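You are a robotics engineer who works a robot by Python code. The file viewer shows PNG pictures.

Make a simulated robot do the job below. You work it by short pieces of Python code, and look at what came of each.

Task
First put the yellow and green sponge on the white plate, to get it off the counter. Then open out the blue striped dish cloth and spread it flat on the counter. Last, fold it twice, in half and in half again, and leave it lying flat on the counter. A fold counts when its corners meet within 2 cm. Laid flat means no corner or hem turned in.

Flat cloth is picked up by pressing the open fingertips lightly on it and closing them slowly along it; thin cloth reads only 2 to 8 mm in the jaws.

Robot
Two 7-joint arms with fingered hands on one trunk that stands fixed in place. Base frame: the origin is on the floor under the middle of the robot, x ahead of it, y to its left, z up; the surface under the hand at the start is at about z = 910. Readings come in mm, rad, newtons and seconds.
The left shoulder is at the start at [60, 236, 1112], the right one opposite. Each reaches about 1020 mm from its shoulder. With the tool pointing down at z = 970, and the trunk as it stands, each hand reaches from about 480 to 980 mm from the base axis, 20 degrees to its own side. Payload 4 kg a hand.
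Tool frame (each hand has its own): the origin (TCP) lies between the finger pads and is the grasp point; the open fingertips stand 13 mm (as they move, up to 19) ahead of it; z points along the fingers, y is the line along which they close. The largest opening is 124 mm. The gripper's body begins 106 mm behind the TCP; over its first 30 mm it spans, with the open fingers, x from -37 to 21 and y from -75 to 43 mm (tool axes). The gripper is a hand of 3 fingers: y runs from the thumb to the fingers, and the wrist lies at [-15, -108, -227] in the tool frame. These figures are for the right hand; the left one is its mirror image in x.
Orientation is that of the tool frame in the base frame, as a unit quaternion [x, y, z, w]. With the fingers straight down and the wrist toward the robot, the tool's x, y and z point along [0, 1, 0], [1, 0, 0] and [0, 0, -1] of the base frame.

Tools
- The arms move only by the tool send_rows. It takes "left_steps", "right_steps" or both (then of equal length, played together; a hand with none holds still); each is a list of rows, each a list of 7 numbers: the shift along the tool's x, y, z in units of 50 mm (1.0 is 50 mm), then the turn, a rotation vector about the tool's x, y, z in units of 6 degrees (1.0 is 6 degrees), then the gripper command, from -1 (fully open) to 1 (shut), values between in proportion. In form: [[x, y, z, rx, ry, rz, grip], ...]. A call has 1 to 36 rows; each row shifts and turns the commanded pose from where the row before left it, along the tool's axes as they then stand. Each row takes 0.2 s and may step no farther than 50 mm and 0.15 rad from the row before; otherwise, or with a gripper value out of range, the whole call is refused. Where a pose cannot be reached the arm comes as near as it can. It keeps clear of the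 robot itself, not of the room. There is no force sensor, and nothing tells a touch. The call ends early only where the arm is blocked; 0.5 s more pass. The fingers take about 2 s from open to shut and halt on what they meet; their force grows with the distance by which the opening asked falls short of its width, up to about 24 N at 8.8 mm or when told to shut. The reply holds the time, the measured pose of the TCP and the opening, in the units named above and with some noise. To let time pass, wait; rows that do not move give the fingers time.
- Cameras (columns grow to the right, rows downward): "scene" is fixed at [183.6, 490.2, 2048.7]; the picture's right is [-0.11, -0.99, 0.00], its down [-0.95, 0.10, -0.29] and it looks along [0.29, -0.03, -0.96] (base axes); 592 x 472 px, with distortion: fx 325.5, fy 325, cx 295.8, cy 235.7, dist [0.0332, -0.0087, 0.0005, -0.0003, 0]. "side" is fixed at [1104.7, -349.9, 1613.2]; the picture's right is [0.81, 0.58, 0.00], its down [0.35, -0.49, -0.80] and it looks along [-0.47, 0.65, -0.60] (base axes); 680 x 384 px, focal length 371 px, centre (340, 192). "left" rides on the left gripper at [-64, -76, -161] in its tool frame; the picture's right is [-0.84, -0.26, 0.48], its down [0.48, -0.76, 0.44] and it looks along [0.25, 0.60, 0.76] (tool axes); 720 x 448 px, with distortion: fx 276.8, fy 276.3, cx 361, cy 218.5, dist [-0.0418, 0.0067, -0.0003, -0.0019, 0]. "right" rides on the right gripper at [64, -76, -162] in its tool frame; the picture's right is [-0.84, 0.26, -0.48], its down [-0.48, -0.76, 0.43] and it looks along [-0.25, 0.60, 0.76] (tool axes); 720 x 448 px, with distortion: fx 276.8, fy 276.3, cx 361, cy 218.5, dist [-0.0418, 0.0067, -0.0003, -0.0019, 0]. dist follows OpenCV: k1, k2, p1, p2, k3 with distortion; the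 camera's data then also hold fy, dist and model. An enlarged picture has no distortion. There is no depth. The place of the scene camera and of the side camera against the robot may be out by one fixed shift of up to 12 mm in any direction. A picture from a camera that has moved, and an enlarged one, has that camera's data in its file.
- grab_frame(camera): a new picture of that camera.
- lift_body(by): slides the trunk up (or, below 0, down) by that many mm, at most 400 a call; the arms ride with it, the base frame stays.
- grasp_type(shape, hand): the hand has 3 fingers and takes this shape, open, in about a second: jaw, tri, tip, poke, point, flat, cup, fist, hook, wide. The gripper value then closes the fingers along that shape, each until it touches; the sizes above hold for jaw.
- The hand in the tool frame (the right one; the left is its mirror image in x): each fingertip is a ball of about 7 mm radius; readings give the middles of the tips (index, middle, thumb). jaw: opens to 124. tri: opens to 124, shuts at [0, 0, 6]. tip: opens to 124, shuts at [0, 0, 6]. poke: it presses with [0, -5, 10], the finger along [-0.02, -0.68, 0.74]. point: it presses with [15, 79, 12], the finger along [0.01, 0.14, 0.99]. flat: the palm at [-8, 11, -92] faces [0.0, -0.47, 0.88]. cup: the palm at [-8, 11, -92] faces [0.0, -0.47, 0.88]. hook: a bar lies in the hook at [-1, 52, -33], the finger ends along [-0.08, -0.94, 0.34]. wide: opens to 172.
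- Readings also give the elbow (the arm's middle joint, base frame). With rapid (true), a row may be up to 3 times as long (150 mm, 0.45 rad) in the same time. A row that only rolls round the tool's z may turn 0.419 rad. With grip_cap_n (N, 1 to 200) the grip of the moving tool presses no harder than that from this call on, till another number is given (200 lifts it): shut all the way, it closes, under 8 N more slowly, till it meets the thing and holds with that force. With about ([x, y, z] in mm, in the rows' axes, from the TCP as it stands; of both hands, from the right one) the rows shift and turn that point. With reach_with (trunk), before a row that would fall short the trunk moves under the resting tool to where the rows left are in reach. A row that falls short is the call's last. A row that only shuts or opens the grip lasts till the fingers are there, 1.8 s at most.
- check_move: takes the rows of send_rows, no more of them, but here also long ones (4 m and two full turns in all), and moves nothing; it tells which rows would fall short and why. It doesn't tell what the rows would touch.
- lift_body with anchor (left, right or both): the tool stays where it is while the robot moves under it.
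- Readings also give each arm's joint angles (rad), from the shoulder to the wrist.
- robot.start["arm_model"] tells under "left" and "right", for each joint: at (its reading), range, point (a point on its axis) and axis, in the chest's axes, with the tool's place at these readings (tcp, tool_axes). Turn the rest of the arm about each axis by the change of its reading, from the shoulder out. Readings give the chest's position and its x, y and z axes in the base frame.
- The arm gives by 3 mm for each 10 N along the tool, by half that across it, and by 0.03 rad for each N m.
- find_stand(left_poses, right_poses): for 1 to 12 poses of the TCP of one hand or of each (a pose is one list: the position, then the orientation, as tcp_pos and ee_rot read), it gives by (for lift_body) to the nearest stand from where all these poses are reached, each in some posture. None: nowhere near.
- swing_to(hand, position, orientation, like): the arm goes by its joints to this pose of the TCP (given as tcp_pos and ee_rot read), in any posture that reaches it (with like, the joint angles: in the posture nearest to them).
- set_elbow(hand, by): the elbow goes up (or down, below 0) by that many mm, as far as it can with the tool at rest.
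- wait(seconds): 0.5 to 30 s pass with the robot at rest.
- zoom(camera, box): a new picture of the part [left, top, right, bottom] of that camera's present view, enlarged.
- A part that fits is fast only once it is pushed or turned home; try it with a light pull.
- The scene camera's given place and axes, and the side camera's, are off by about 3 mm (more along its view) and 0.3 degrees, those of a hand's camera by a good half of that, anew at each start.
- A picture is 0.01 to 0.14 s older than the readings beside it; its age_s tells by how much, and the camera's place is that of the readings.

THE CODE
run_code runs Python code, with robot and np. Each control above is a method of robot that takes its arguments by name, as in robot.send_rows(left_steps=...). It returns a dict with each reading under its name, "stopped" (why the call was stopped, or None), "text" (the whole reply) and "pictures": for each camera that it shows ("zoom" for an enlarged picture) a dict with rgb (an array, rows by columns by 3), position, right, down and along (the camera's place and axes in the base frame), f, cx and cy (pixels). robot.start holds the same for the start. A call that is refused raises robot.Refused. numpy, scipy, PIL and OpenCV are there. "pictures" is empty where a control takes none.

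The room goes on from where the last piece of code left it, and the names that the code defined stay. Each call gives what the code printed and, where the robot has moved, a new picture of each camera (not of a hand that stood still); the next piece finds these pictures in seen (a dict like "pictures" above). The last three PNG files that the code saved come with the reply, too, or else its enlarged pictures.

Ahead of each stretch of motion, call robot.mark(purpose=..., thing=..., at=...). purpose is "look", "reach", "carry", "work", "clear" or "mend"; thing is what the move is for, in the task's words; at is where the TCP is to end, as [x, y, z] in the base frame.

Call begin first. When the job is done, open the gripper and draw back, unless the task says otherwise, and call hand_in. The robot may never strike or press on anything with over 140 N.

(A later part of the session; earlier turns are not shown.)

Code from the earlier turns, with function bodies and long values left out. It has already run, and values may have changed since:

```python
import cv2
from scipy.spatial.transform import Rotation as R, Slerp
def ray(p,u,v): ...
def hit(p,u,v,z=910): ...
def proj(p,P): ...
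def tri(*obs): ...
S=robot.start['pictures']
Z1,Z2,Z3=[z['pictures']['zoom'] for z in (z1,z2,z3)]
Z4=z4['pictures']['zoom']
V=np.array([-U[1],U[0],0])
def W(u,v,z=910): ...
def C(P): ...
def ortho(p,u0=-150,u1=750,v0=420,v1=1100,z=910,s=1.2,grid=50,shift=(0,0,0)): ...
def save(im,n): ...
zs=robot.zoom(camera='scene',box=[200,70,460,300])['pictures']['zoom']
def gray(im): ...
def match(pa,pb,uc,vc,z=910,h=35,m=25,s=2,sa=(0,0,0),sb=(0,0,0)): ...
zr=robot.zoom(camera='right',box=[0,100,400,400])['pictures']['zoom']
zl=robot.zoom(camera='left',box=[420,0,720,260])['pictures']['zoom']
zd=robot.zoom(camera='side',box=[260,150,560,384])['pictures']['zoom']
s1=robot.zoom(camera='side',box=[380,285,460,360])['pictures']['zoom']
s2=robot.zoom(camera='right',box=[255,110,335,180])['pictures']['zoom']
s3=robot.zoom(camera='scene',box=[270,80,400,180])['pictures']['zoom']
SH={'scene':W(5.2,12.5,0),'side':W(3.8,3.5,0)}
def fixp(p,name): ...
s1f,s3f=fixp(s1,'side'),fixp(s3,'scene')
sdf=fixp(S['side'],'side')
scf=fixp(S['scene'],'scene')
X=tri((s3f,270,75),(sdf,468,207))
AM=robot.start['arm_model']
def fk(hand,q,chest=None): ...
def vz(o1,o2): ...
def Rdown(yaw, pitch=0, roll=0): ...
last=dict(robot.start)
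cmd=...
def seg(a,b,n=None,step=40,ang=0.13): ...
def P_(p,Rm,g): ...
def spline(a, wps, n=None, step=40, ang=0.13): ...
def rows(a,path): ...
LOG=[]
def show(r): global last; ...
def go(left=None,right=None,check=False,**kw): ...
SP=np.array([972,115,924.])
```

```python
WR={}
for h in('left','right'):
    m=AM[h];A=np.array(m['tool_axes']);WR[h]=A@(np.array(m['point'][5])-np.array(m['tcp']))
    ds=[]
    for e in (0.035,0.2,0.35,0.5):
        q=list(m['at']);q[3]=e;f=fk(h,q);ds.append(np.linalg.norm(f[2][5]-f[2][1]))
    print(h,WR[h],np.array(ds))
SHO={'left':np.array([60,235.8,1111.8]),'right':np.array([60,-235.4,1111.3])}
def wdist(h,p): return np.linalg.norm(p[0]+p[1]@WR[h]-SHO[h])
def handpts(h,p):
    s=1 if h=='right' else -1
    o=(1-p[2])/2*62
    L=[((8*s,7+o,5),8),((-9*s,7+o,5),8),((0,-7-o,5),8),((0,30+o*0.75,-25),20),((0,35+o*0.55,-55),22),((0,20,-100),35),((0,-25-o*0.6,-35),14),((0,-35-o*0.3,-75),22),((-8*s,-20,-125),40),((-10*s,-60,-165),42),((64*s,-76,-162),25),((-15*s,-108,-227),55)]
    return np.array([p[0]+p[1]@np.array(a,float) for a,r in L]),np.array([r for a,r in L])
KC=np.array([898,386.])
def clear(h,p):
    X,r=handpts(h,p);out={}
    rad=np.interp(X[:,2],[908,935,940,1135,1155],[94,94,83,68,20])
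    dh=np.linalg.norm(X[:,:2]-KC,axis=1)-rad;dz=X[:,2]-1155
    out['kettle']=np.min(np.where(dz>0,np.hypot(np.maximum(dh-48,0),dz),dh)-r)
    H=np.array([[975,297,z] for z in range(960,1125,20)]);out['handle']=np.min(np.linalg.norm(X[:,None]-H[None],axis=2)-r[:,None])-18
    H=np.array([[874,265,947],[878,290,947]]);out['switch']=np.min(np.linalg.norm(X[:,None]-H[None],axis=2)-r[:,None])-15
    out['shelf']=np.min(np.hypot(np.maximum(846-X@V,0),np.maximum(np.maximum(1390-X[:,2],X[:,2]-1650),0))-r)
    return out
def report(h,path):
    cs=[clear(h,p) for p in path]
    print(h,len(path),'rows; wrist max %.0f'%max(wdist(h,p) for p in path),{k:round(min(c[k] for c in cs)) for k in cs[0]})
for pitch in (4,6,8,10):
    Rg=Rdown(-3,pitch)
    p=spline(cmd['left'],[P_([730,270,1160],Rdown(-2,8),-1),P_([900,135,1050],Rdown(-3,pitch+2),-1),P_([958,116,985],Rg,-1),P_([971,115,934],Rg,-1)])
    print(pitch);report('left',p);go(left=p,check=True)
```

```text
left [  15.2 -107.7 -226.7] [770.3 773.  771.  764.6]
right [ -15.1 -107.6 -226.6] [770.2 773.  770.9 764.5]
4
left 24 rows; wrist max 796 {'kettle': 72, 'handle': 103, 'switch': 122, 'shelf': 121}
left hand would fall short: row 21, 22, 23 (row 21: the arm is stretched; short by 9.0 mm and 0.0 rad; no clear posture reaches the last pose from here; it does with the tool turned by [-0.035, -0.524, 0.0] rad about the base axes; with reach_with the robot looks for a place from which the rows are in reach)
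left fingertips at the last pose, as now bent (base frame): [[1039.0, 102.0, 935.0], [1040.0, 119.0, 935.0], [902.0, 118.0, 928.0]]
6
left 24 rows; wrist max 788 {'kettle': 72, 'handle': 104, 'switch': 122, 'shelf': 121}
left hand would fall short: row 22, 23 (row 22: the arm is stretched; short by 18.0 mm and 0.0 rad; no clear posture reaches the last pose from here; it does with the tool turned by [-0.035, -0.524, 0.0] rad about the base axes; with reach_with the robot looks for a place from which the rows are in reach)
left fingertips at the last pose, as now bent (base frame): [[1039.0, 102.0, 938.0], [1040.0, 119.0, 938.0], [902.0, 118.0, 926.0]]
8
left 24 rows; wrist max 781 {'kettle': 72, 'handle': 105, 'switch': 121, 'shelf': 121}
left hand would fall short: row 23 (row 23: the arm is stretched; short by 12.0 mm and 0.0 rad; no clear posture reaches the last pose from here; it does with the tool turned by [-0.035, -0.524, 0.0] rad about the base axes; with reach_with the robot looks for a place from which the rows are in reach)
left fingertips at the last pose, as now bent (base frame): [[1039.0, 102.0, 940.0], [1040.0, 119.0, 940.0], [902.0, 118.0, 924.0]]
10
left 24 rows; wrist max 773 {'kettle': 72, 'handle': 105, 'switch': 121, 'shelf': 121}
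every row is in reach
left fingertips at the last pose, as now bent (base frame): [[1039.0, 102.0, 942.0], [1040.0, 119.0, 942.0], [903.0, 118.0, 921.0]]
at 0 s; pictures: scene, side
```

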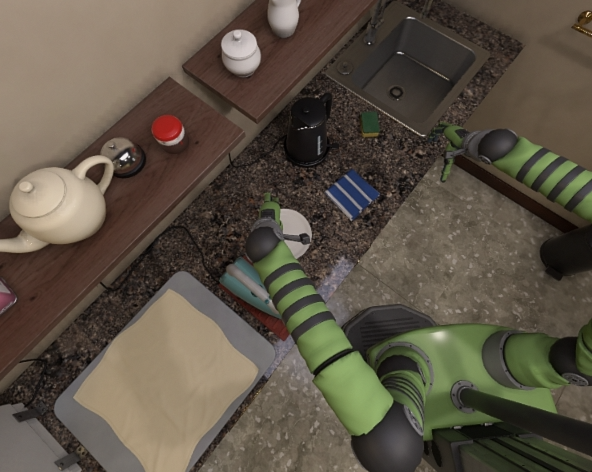

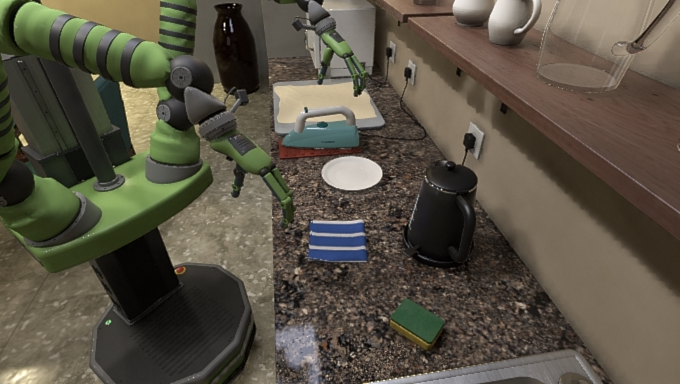

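```python
PL=W(24,738,0);print(PL)
for roll in (36,42):
    Rg=Rdown(-93,0,roll)
    p=spline(cmd['left'],[P_([690,270,1150],Rdown(-55,0,roll*0.6),-0.8),P_([860,135,1040],Rdown(-90,0,roll),-0.6),P_([935,118,975],Rg,-0.6),P_([958,116,934],Rg,-0.6)])
    print(roll);report('left',p);go(left=p,check=True)
    q=spline(p[-1],[P_([930,122,990],Rg,0),P_([730,240,1020],Rdown(-70,0,roll),0),P_([560,460,1000],Rdown(-35,0,roll),0),P_([535,492,945],Rdown(-30,0,roll),0)])
    report('left',q)
    a=seg(cmd['left'],p[len(p)//2],n=2)+seg(p[len(p)//2],p[-1],n=2)+q
    go(left=a,check=True)
```

```text
[542.4 501.1   0. ]
36
left 23 rows; wrist max 783 {'kettle': 42, 'handle': 76, 'switch': 79, 'shelf': 126}
left hand would fall short: row 23 (row 23: the arm is stretched; short by 17.0 mm and 0.0 rad; no clear posture reaches the last pose from here; it does with the tool turned by [0.279, -0.384, 0.209] rad about the base axes; with reach_with the robot looks for a place from which the rows are in reach)
left fingertips at the last pose, as now bent (base frame): [[950.0, 46.0, 927.0], [964.0, 45.0, 937.0], [962.0, 184.0, 934.0]]
left 21 rows; wrist max 776 {'kettle': 48, 'handle': 85, 'switch': 71, 'shelf': 176}
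left hand would fall short: row 4, 6, 7, 8, 9, 10, 11, 12, 13, 14, 15, 16, 17, 18, 19, 20, 21, 22, 23, 24, 25 (row 4: the arm is stretched; short by 11.0 mm and 0.017 rad; another posture of the arm reaches the last pose; with reach_with the robot looks for a place from which the rows are in reach)
left fingertips at the last pose, as now bent (base frame): [[592.0, 454.0, 937.0], [599.0, 466.0, 947.0], [475.0, 527.0, 944.0]]
42
left 23 rows; wrist max 763 {'kettle': 47, 'handle': 93, 'switch': 74, 'shelf': 126}
every row is in reach
left fingertips at the last pose, as now bent (base frame): [[951.0, 46.0, 926.0], [963.0, 45.0, 937.0], [962.0, 184.0, 934.0]]
left 21 rows; wrist max 756 {'kettle': 54, 'handle': 100, 'switch': 71, 'shelf': 194}
every row is in reach
left fingertips at the last pose, as now bent (base frame): [[593.0, 454.0, 937.0], [599.0, 465.0, 948.0], [475.0, 527.0, 944.0]]
at 0 s; pictures: scene, side
```

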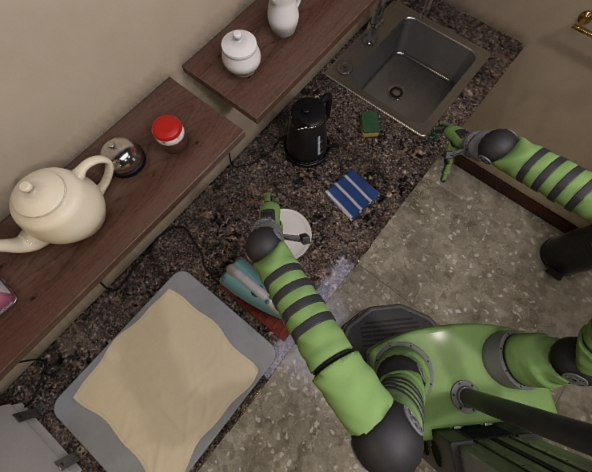

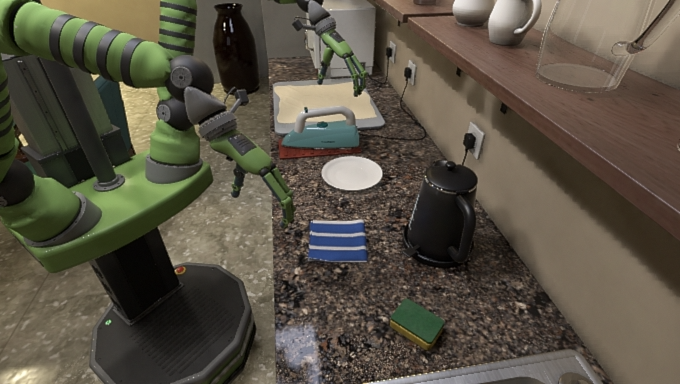

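```python
roll=42;Rg=Rdown(-93,0,roll)
robot.mark(purpose='reach',thing='yellow and green sponge',at=[958,116,934])
p=spline(cmd['left'],[P_([690,270,1150],Rdown(-55,0,roll*0.6),-0.8),P_([860,135,1040],Rdown(-90,0,roll),-0.6),P_([930,118,978],Rg,-0.6)])
r=go(left=p)
print(r['text'])
```

```text
left uvz [568.5 745.2 979.5] err [-0.4  0.1  1.5] aerr 0.2 g -0.60 gap 99.4 [[-7.5, 56.8, 4.8], [8.9, 56.7, 5.0], [0.1, -57.0, 4.3]] q [0.175, 1.147, 0.518, 0.853, -0.047, 0.639, -2.035]
right uvz [ 458.2  482.4 1162. ] err [0.3 0.  0.1] aerr 0.2 g -1.00 gap 123.6 [[8.3, 68.8, 4.5], [-8.9, 69.9, 4.6], [0.4, -68.9, 2.4]] q [-0.812, 0.564, -0.354, 1.515, -0.602, 0.749, 0.808]
t 5.9 stopped None chest [3.5, 0.3, 1110.9]
time: 5.9
left_tcp_pos: [929.8, 118.4, 979.5]
left_ee_rot: [0.933, -0.024, 0.36, 0.01]
left_finger_gap: 99.4
left_shape: jaw
left_fingertips: [[-7.5, 56.8, 4.8], [8.9, 56.7, 5.0], [0.1, -57.0, 4.3]]
left_joint angles: [0.175, 1.147, 0.518, 0.853, -0.047, 0.639, -2.035]
left_elbow: [436.3, 324.8, 1219.2]
right_tcp_pos: [665.2, 12.4, 1162.0]
right_ee_rot: [0.707, 0.707, -0.002, -0.001]
right_finger_gap: 123.6
right_shape: jaw
right_fingertips: [[8.3, 68.8, 4.5], [-8.9, 69.9, 4.6], [0.4, -68.9, 2.4]]
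right_joint angles: [-0.812, 0.564, -0.354, 1.515, -0.602, 0.749, 0.808]
right_elbow: [239.4, -185.5, 1466.5]
left joints allow a turn about the tool's z of: [0.349, -2.618]
trunk travel left (down, up): [-475.0, 115.0]
chest position: [3.5, 0.3, 1110.9]
chest axes: [[1.0, 0.0, -0.0028], [0.0, 1.0, -0.0006], [0.0028, 0.0006, 1.0]]
at 6 s; pictures: scene, left, side
```

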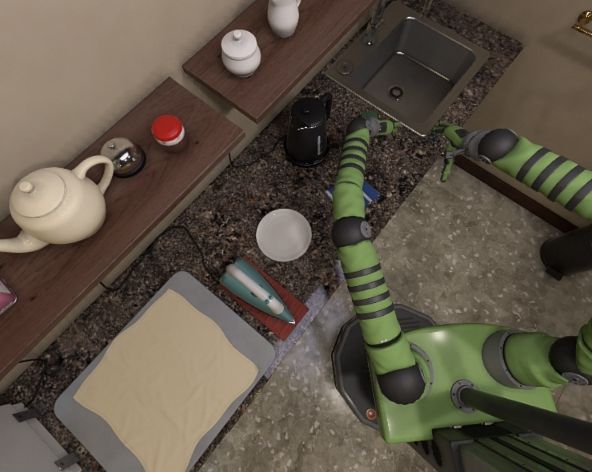

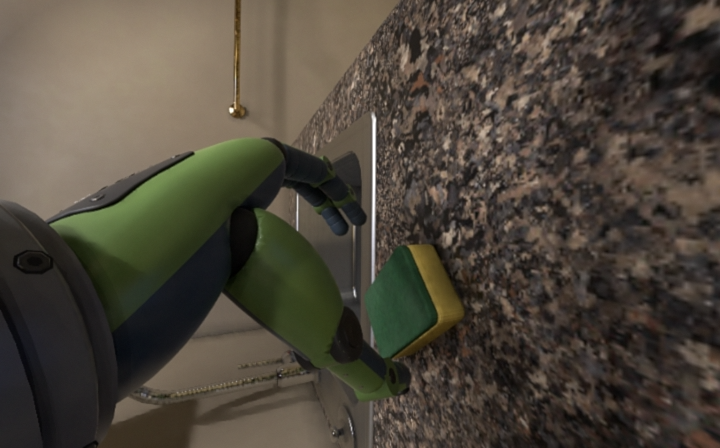

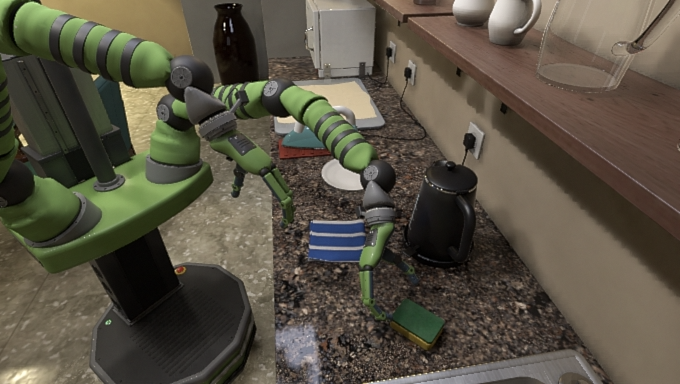

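```python
L1=seen['left'];print(L1['position'],C(L1['position']))
print([hit(L1,*q,940) for q in [(406,246),(438,322),(384,360),(366,292)]])
zl1=robot.zoom(camera='left',box=[380,0,720,448])['pictures']['zoom']
for uc,vc in [(520,690),(500,740),(540,650),(560,690),(500,660)]:
  for z in (906,908,910):
    print(uc,vc,z,np.array(match(zr,zl1,uc,vc,z,h=22))*[1,1,100],np.array(match(zl,zl1,uc,vc,z,h=22))*[1,1,100])
```

```text
[ 778.1  202.7 1055.1] [ 402.   696.4 1055.1]
[array([925.8,  93.1, 940. ]), array([929.3, 153. , 940. ]), array([1025.6,  145.6,  940. ]), array([1018.5,   80.3,  940. ])]
520 690 906 [ 2.9 -0.9 95. ] [ 0.9 -4.8 94.6]
520 690 908 [ 2.   0.2 96.1] [ 1.8 -4.3 96.2]
520 690 910 [ 1.1  1.4 97.5] [ 2.7 -3.9 96.6]
500 740 906 [ 2.2  0.8 91.8] [ 0.4 -3.3 92.1]
500 740 908 [ 1.5  1.5 94.6] [ 1.5 -3.3 93.8]
500 740 910 [ 0.8  2.2 94.8] [ 2.5 -3.2 95.2]
540 650 906 [ 3.5 -2.2 95.9] [ 1.5 -6.1 96.5]
540 650 908 [ 2.5 -0.7 97.2] [ 2.3 -5.2 97.1]
540 650 910 [ 1.4  0.8 98.2] [ 3.  -4.3 98.3]
560 690 906 [ 4.  -0.9 95. ] [ 2. -5. 96.]
560 690 908 [ 2.9  0.3 95.9] [ 2.7 -4.5 97.1]
560 690 910 [ 1.7  1.4 96.8] [ 3.3 -4.  97.8]
500 660 906 [ 2.2 -1.7 95.3] [ 0.3 -5.6 96. ]
500 660 908 [ 1.5 -0.3 97.3] [ 1.3 -4.8 97.3]
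500 660 910 [ 0.8  1.1 98.1] [ 2.4 -4.1 98.7]
at 6 s; pictures: 048_zoom.png
```

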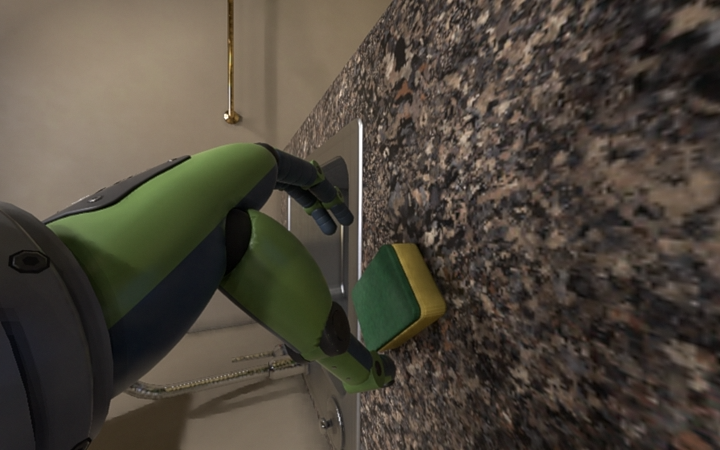

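```python
robot.mark(purpose='reach',thing='yellow and green sponge',at=[960,118,930])
a=P_([960,118,930],Rg,-0.6)
p=spline(cmd['left'],[a],n=4)
p+=seg(a,P_(a[0],Rg,0.14),n=5)
p+=[p[-1]]*2
r=go(left=p)
```

```text
left uvz [590.8 766.  932.5] err [ 0.9 -0.4  2.5] aerr 0.2 g 0.14 gap 47.3 [[-7.8, 27.3, 3.5], [8.9, 29.9, 3.3], [0.8, -25.0, 9.3]] q [0.127, 1.339, 0.524, 0.553, -0.056, 0.75, -2.093]
right uvz [ 458.2  482.4 1162. ] err [0.3 0.  0.1] aerr 0.2 g -1.00 gap 123.6 [[8.3, 68.8, 4.5], [-8.9, 69.9, 4.6], [0.4, -68.9, 2.4]] q [-0.812, 0.564, -0.354, 1.515, -0.602, 0.747, 0.808]
t 10.0 stopped None chest [3.5, 0.3, 1110.9]
at 10 s; pictures: scene, left, side
```

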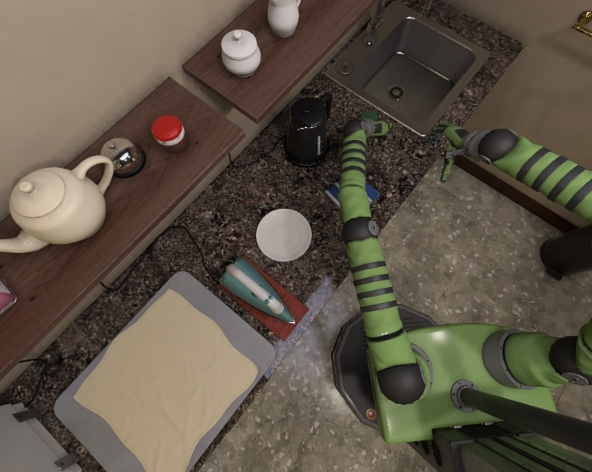

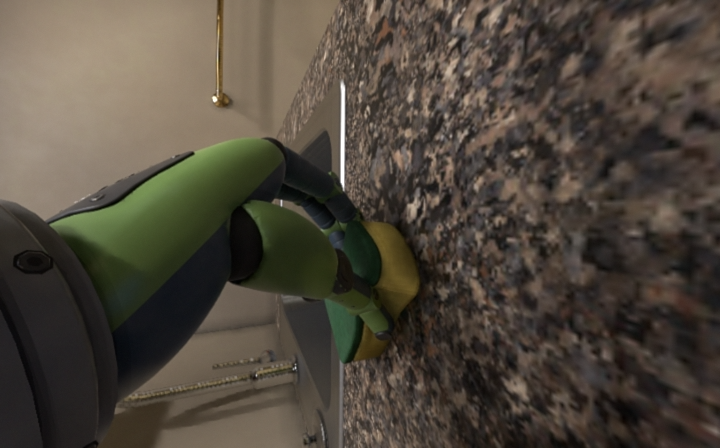

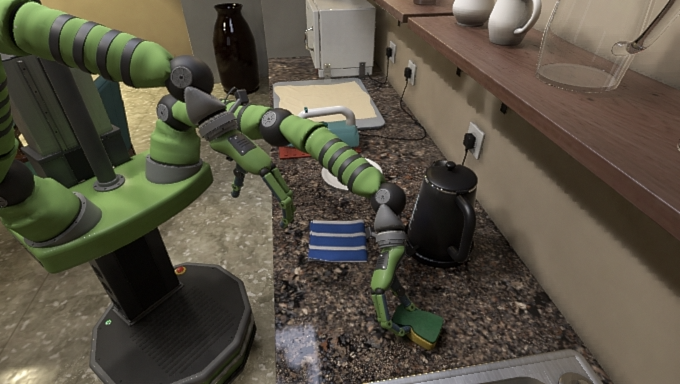

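```python
robot.mark(purpose='carry',thing='yellow and green sponge',at=[536,491,941])
g=0.14
q=spline(cmd['left'],[P_([932,122,985],Rg,g),P_([730,240,1020],Rdown(-70,0,roll),g),P_([556,466,995],Rdown(-35,0,roll),g),P_([536,491,942],Rdown(-30,0,roll),g)])
report('left',q)
r=go(left=q)
z=robot.zoom(camera='side',box=[305,125,405,205])
```

```text
left 21 rows; wrist max 757 {'kettle': 49, 'handle': 98, 'switch': 74, 'shelf': 198}
left uvz [ 26.1 725.2 942.5] err [-0.6 -1.2  0.5] aerr 0.5 g 0.14 gap 46.9 [[-8.6, 30.4, 6.4], [8.7, 29.5, 5.8], [0.0, -33.5, 7.5]] q [0.96, 0.276, 0.499, 2.374, 0.04, -0.518, -1.562]
right uvz [ 457.8  482.5 1162.1] err [-0.1  0.1  0.2] aerr 0.2 g -1.00 gap 123.6 [[8.3, 68.8, 4.5], [-8.9, 69.9, 4.6], [0.4, -68.9, 2.4]] q [-0.808, 0.565, -0.353, 1.511, -0.6, 0.747, 0.805]
t 14.9 stopped None chest [2.5, 0.3, 1111.2]
at 15 s; pictures: scene, left, side, 052_zoom.png
```

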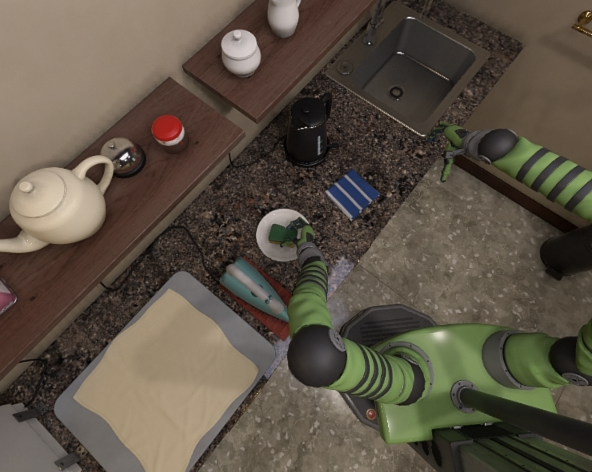

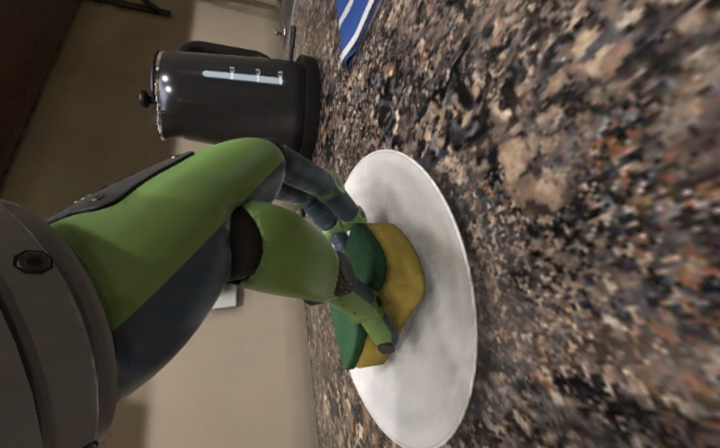

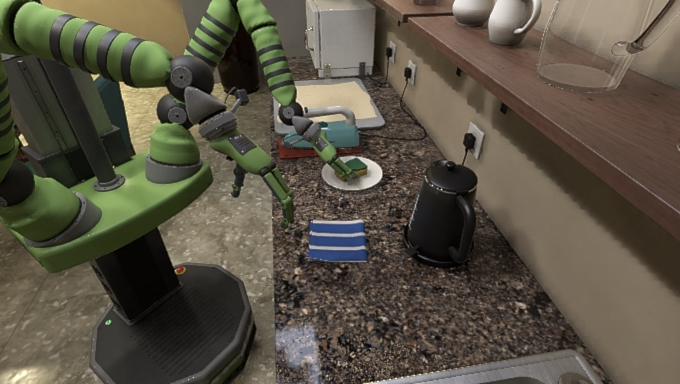

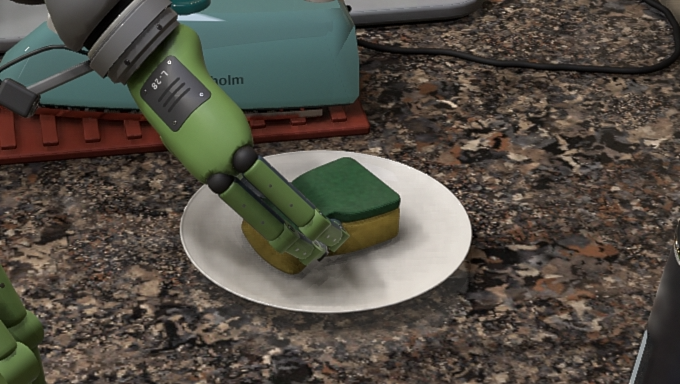

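```python
Rp=cmd['left'][1]
a=P_([536,491,938.5],Rp,0.14);b=P_(a[0],Rp,-0.4)
robot.mark(purpose='clear',thing='yellow and green sponge',at=[510,480,1050])
p=[a]+seg(a,b,n=4)+[b]
p+=spline(b,[P_([526,474,985],Rp,-0.4),P_([510,480,1050],Rdown(-12,0,5),0.4)])
report('left',p)
r=go(left=p)
z=robot.zoom(camera='side',box=[305,125,405,205])
```

```text
left 16 rows; wrist max 463 {'kettle': 220, 'handle': 382, 'switch': 300, 'shelf': 183}
left uvz [  16.   698.3 1052.2] err [-0.3 -1.8  2.2] aerr 0.1 g 0.40 gap 37.4 [[-7.7, 26.2, 5.2], [9.3, 26.9, 5.8], [-0.9, -23.3, 7.9]] q [0.977, 0.021, 0.48, 2.07, 0.246, 0.372, -1.056]
right uvz [ 457.8  482.7 1162. ] err [-0.1  0.3  0.1] aerr 0.2 g -1.00 gap 123.6 [[8.3, 68.8, 4.5], [-8.9, 69.9, 4.6], [0.4, -68.9, 2.4]] q [-0.808, 0.565, -0.353, 1.511, -0.6, 0.749, 0.805]
t 19.5 stopped None chest [2.5, 0.3, 1111.2]
at 20 s; pictures: scene, left, side, 055_zoom.png
```

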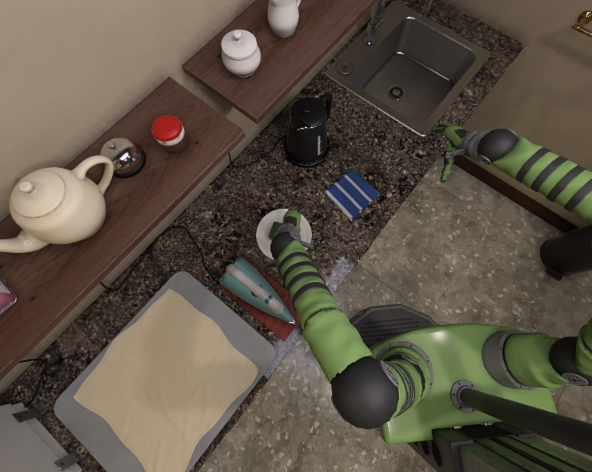

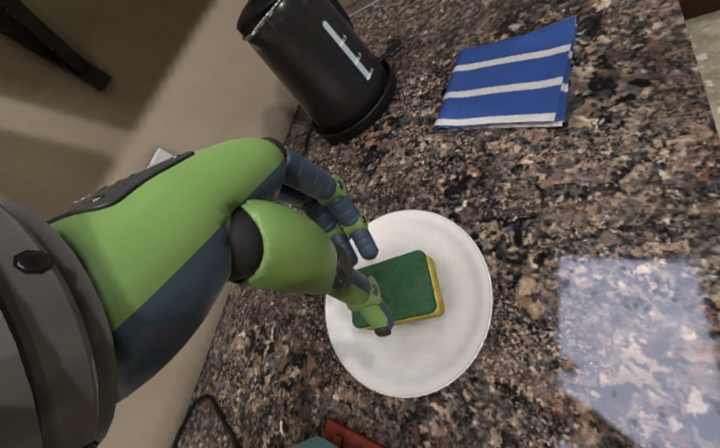

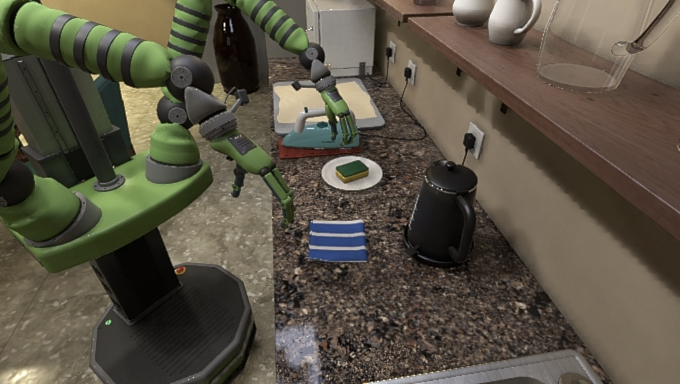

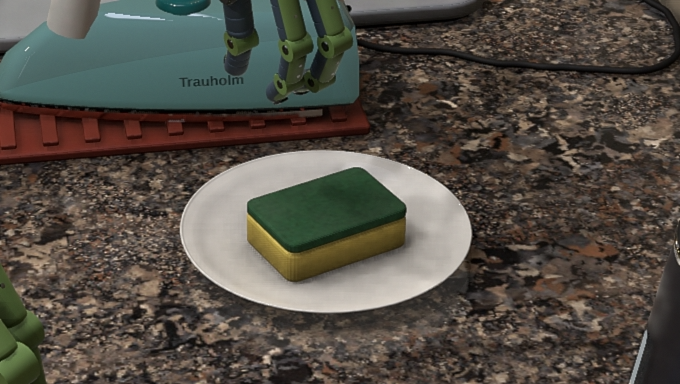

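```python
L2=seen['left']
zl2=robot.zoom(camera='left',box=[400,0,720,240])['pictures']['zoom']
Rc=Rdown(-8,-2.7)
robot.mark(purpose='reach',thing='blue striped dish cloth, top corner',at=[614,248,922])
p=spline(cmd['right'],[P_([620,215,1010],Rdown(-7,-2),0.3),P_([614,248,955],Rc,0.4)])
report('right',p)
r=go(right=p)
```

```text
right 11 rows; wrist max 668 {'kettle': 178, 'handle': 278, 'switch': 184, 'shelf': 298}
left uvz [  15.8  698.1 1052.2] err [-0.5 -2.1  2.2] aerr 0.1 g 0.40 gap 36.8 [[-7.7, 26.2, 5.2], [8.5, 26.3, 4.9], [0.3, -25.7, 8.0]] q [0.977, 0.019, 0.48, 2.072, 0.246, 0.37, -1.056]
right uvz [252.9 610.4 956.4] err [-1.6 -0.9  1.4] aerr 0.1 g 0.40 gap 36.3 [[8.7, 25.7, 4.9], [-8.9, 24.8, 5.8], [0.6, -27.6, 9.0]] q [-1.037, 1.133, -0.389, 1.281, -0.562, 0.74, 1.326]
t 23.1 stopped None chest [1.1, 1.0, 1111.7]
at 23 s; pictures: scene, right, side, 057_zoom.png
```

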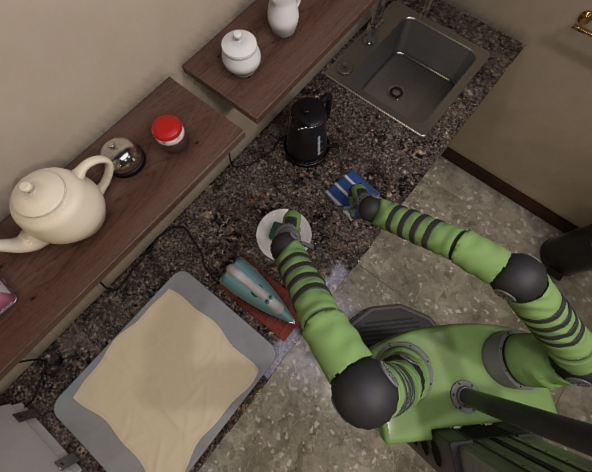

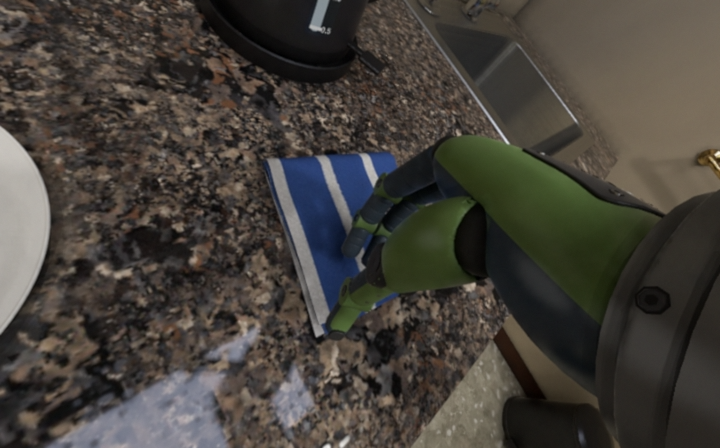

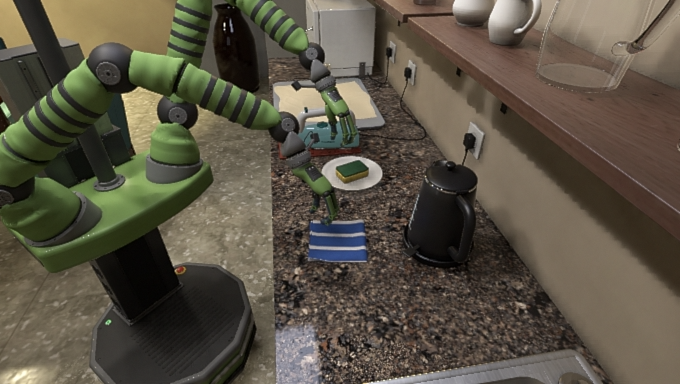

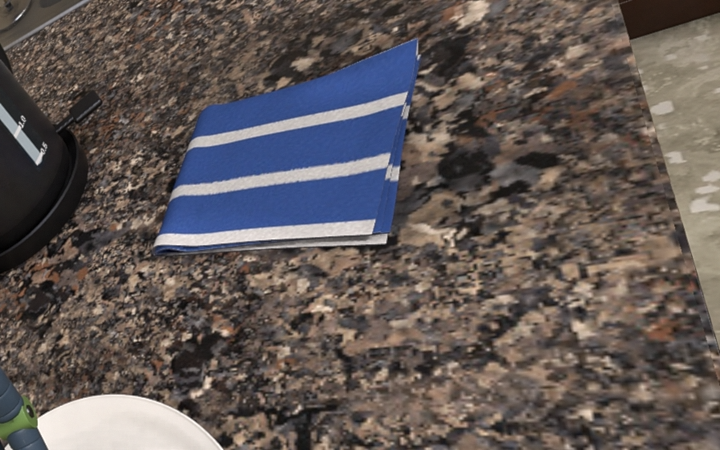

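```python
from scipy.optimize import least_squares
zr2=robot.zoom(camera='right',box=[30,40,420,448])['pictures']['zoom']
zr1b=S['right']
views=[('right',zr),('right',zr2),('left',zl),('left',zl1),('left',zl2),('scene',zs),('side',zd),('left',S['left']),('right',S['right'])]
def collect(views,pts,ref=5):
    obs=[]
    for j,(uc,vc) in enumerate(pts):
        o=[(ref,proj(views[ref][1],W(uc-5.2,vc-12.5))[0])]
        for i,(n,p) in enumerate(views):
            if i==ref: continue
            q=proj(p,[W(uc+a,vc+b) for a in(-22,22) for b in(-22,22)]);H,Wd=p['rgb'].shape[:2]
            if q.min()<0 or q[:,0].max()>Wd or q[:,1].max()>H or (W(uc,vc)-p['position'])@p['along']<0: continue
            du,dv,mx=match(views[ref][1],p,uc,vc,910,h=20,m=10,sa=SH['scene'])
            if mx>0.88: o.append((i,proj(p,W(uc+du,vc+dv))[0]))
        if len(o)>=3: obs.append(((uc,vc),o))
    return obs
pts=[(u,v) for u in range(0,680,45) for v in range(515,860,45)]
pts=[(u,v) for u,v in pts if not(200<u<430 and 545<v<765) and np.hypot(u-24,v-738)>135 and not(245<u<500 and v>790) and not(520<u and v>700)]
OBS=collect(views,pts)
print(len(OBS),[sum(any(i==k for i,_ in o) for _,o in OBS) for k in range(len(views))])
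names=['left','right','scene','side']
def applyc(p,x):
    q=dict(p);A=np.stack([p['right'],p['down'],p['along']],1)
    q['position']=np.array(p['position'])+A@x[:3];B=A@R.from_rotvec(x[3:6]).as_matrix()
    q['right'],q['down'],q['along']=B.T;return q
def solve(views,OBS):
    nv=len(views)
    def cams(x): return [applyc(applyc(p,x[6*names.index(n):6*names.index(n)+6]),x[25+6*i:31+6*i]) for i,(n,p) in enumerate(views)]
    rays=[[ (i,(lambda od,p:np.array([od[1]@p['right'],od[1]@p['down'],od[1]@p['along']]))(ray(views[i][1],*q),views[i][1])) for i,q in o] for _,o in OBS]
    def res(x):
        cs=cams(x);Ms=[np.stack([c['right'],c['down'],c['along']],1) for c in cs];out=[]
        for o in rays:
            H=[]
            for i,d in o:
                d=Ms[i]@d;H.append((cs[i]['position']+d*(910+x[24]-cs[i]['position'][2])/d[2])[:2])
            H=np.array(H);out.append(((H-H.mean(0))/0.3).ravel())
        sg=np.array([1.7]*3+[0.003]*3+[1.7]*3+[0.003]*3+[9]*3+[0.005]*3+[9]*3+[0.005]*3+[5]+([0.4]*3+[0.001]*3)*nv)
        return np.concatenate(out+[x/sg])
    r=least_squares(res,np.zeros(25+6*nv),x_scale=np.array(([1]*3+[0.002]*3)*4+[1]+([1]*3+[0.002]*3)*nv),loss='soft_l1')
    cov=np.linalg.inv(r.jac.T@r.jac)
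    print('rms',np.sqrt(np.mean(r.fun**2)),'z',910+r.x[24],'+-',np.sqrt(cov[24,24]))
    for k,n in enumerate(names): print(n,r.x[6*k:6*k+3],np.degrees(r.x[6*k+3:6*k+6])*100)
    return {n:r.x[6*k:6*k+6] for k,n in enumerate(names)},910+r.x[24]
CAL,ZC=solve(views,OBS)
def cal(p,n): return applyc(p,CAL[n])
def zoom(n,box): return cal(robot.zoom(camera=n,box=[int(b) for b in box])['pictures']['zoom'],n)
a=zoom('right',[290,285,370,350]);b=zoom('left',[535,105,585,140])
```

```text
58 [41, 20, 48, 20, 28, 58, 44, 43, 39]
rms 0.19068848156223178 z 910.2814159284242 +- 1.2416409380958517
left [1.4 0.1 0. ] [ 8.1 14.   8.9]
right [-0.5  0.4 -1. ] [12.4 -8.2 15.8]
scene [-6.7 -3.2  6.5] [43.4 -9.6 -2. ]
side [9.6 2.6 3. ] [  3.8 -15.5  -4.4]
at 23 s; pictures: 060_zoom.png, 061_zoom.png, 062_zoom.png
```

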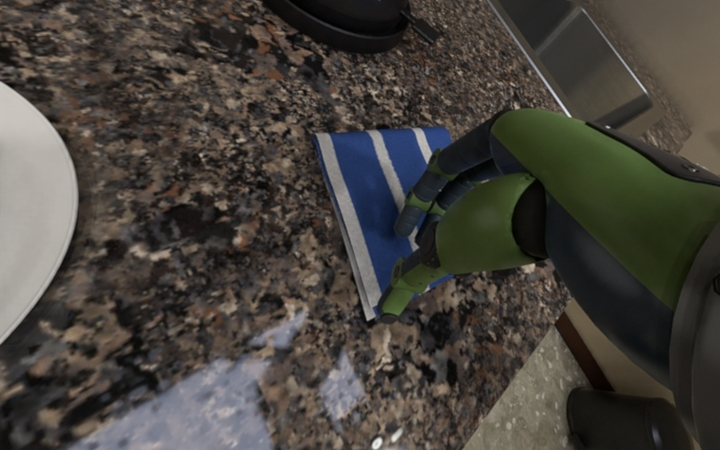

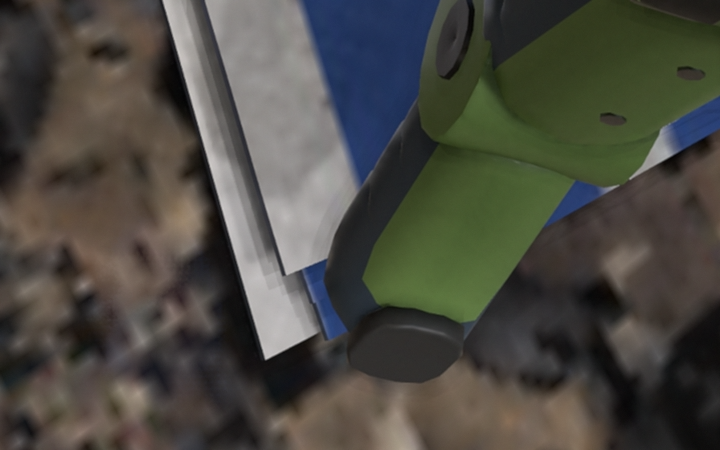

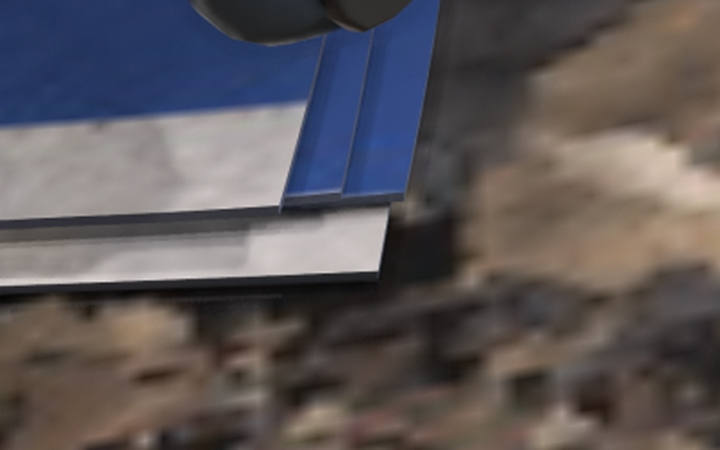

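```python
Z3c,Z4c=cal(Z3,'right'),cal(Z4,'left')
for nm,pa,pb in [('L1',(285,275),(281,207)),('L2',(313,303),(342,194)),('L3',(326,340),(404,193)),('L4',(265,359),(380,271))]:
    X,e=tri((a,*pa),(b,*pb));print(nm,X,C(X),e,'| right only',hit(a,*pa,913), 'left only',hit(b,*pb,913))
X,e=tri((Z3c,104,377),(Z4c,439,362),(a,285,275));print('L1',X,e)
X,e=tri((Z3c,83,401),(Z4c,454,381),(a,265,359));print('L4',X,e)
X,e=tri((Z3c,528,310),(Z4c,584,85));print('FR top',X,C(X),e)
X,e=tri((Z3c,525,320),(Z4c,583,106));print('FR bottom',X,C(X),e)
def tips(h,r=None):
    r=r or last;Rm=R.from_quat(r[h+'_ee_rot']).as_matrix()
    return np.array(r[h+'_tcp_pos'])+np.array(r[h+'_fingertips'])@Rm.T
print(tips('right'),proj(a,tips('right')))
```

```text
L1 [587.5 252.4 916.1] [232.8 595.5 916.1] [0.1, 0.1] | right only [588.1 251.4 913. ] left only [589.3 250.5 913. ]
L2 [585.9 247.8 913.7] [234.9 591.2 913.7] [0.0, 0.0] | right only [586.  247.5 913. ] left only [586.3 247.3 913. ]
L3 [582.8 244.8 912.4] [234.8 586.9 912.4] [0.1, 0.1] | right only [582.7 245.1 913. ] left only [582.4 245.1 913. ]
L4 [579.8 250.4 910.2] [228.7 588.7 910.2] [0.1, 0.1] | right only [579.4 251.4 913. ] left only [578.2 252.  913. ]
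L1 [588.7 251.2 913.5] [0.3, 0.5, 0.7]
L4 [579.5 251.  910.9] [0.2, 0.3, 0.3]
FR top [672.2 129.7 923.7] [379.6 569.7 923.7] [0.3, 0.3]
FR bottom [669.3 129.5 912.9] [377.7 567.5 912.9] [0.3, 0.3]
[[638.6 253.6 950.3]
 [635.2 236.3 949.5]
 [584.6 253.  948.7]] [[ 499.4 -254.1]
 [ 629.5 -171.4]
 [ 393.7  272.9]]
at 23 s; pictures: none, as the robot has not moved
```

```python
robot.mark(purpose='reach',thing='blue striped dish cloth, top corner',at=[618,247,928])
p=spline(cmd['right'],[P_([618.5,247,936],Rc,0.5)],n=3)+seg(P_([618.5,247,936],Rc,0.5),P_([618.5,247,927.5],Rc,0.5),n=3)
r=go(right=p);print(tips('right'))
def look(n,P,w,h=None):
    pic=robot.grab_frame(camera=n)['pictures'][n];H,Wd=pic['rgb'].shape[:2]
    q=proj(cal(pic,n),P)[0];h=h or w*H/Wd
    x0=np.clip(q[0]-w/2,0,Wd-w);y0=np.clip(q[1]-h/2,0,H-h)
    return zoom(n,[x0,y0,x0+w,y0+h])
a=look('right',[615,247,920],170);b=look('left',[615,247,920],100);c=look('side',[615,247,920],70)
```

```text
left uvz [  15.9  698.2 1052.2] err [-0.4 -2.   2.2] aerr 0.1 g 0.40 gap 36.8 [[-7.7, 26.2, 5.2], [8.5, 26.3, 4.9], [0.3, -25.7, 8.0]] q [0.977, 0.019, 0.48, 2.072, 0.246, 0.37, -1.056]
right uvz [257.1 614.  929.8] err [-1.3  0.1  2.3] aerr 0.1 g 0.50 gap 31.3 [[8.3, 22.7, 5.1], [-8.8, 22.9, 5.0], [0.3, -23.6, 8.5]] q [-1.026, 1.173, -0.4, 1.281, -0.565, 0.7, 1.346]
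t 24.6 stopped None chest [1.1, 1.0, 1111.7]
[[641.1 253.1 923.7]
 [638.9 236.1 923.8]
 [594.  251.6 922.4]]
at 25 s; pictures: scene, right, side, 065_zoom.png, 067_zoom.png, 069_zoom.png
```

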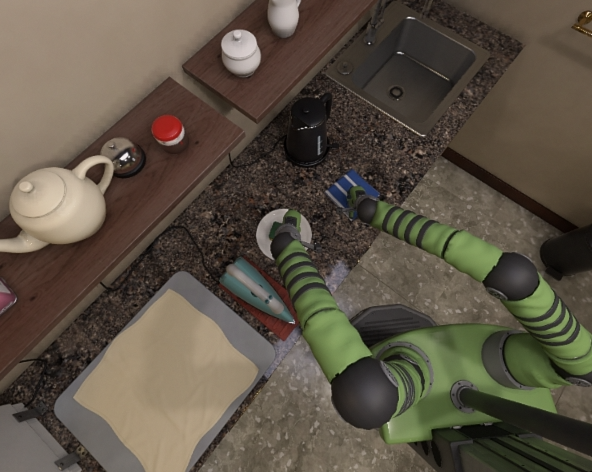

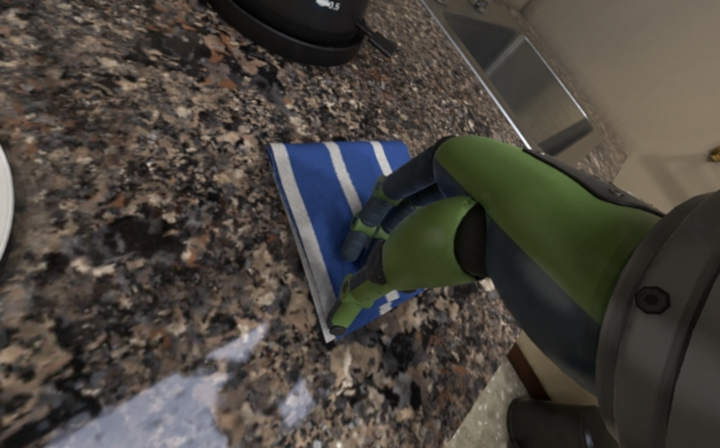

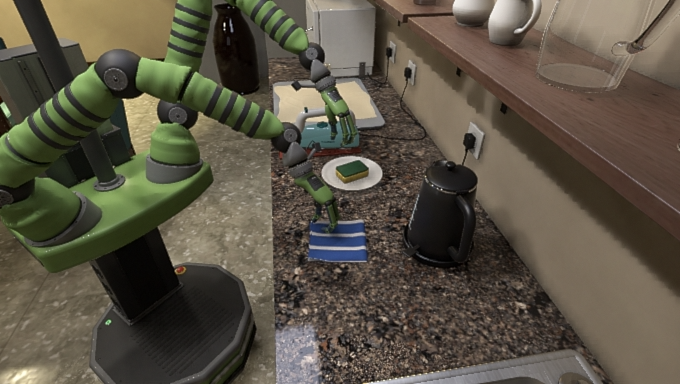

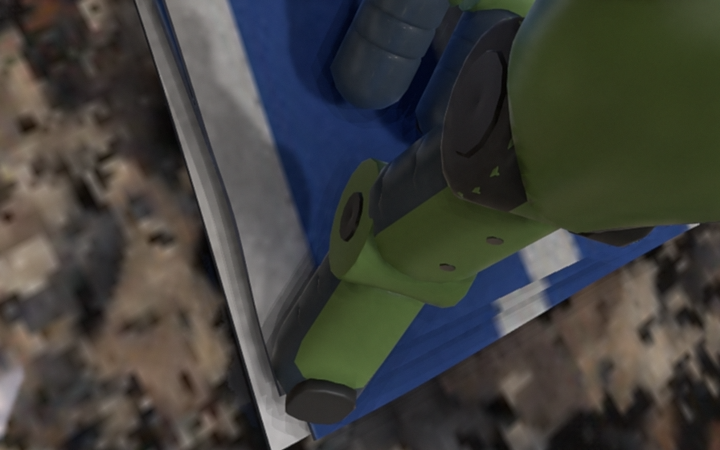

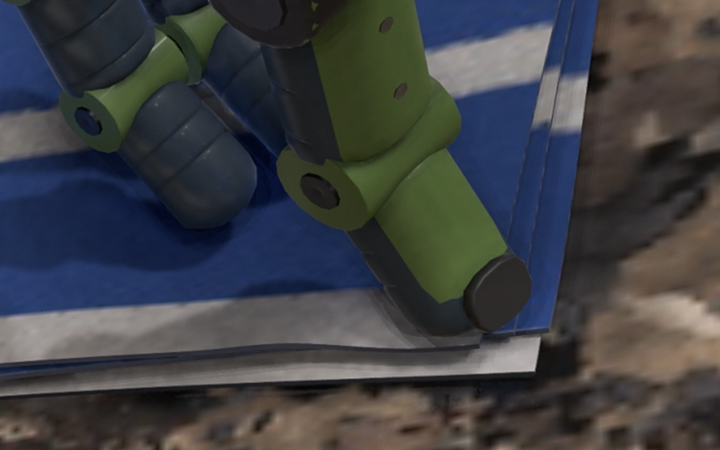

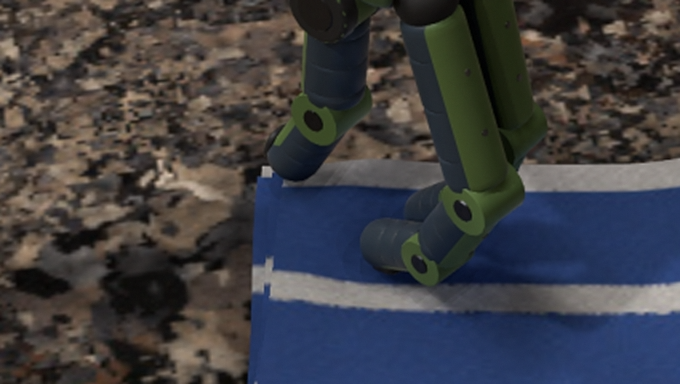

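```python
Rc2=Rdown(-8,-3.7);yd=np.array([np.cos(np.radians(-8)),np.sin(np.radians(-8)),0])
a0=P_([618.5,247,926.0],Rc2,0.5)
a1=P_(a0[0]+yd*7.6-[0,0,0.4],Rc2,0.75)
r=go(right=[a0,a0]+seg(a0,a1,n=5));print(tips('right'))
a=look('right',[620,247,920],170);b=look('left',[620,247,920],100);c=look('side',[620,247,920],70)
```

```text
left uvz [  15.9  698.1 1052.2] err [-0.3 -2.1  2.2] aerr 0.1 g 0.40 gap 36.8 [[-7.7, 26.2, 5.2], [8.5, 26.3, 4.9], [0.3, -25.7, 8.0]] q [0.977, 0.019, 0.48, 2.072, 0.246, 0.37, -1.056]
right uvz [264.5 618.3 926.6] err [ 0.1 -0.1  1. ] aerr 0.3 g 0.75 gap 16.8 [[8.5, 14.2, 5.3], [-8.8, 15.6, 4.1], [0.3, -16.4, 8.2]] q [-0.995, 1.185, -0.379, 1.239, -0.552, 0.721, 1.311]
t 26.6 stopped None chest [1.1, 1.0, 1111.7]
[[640.9 252.3 920.4]
 [639.9 234.9 921.5]
 [609.3 248.4 919.5]]
at 27 s; pictures: scene, right, side, 073_zoom.png, 075_zoom.png, 077_zoom.png
```

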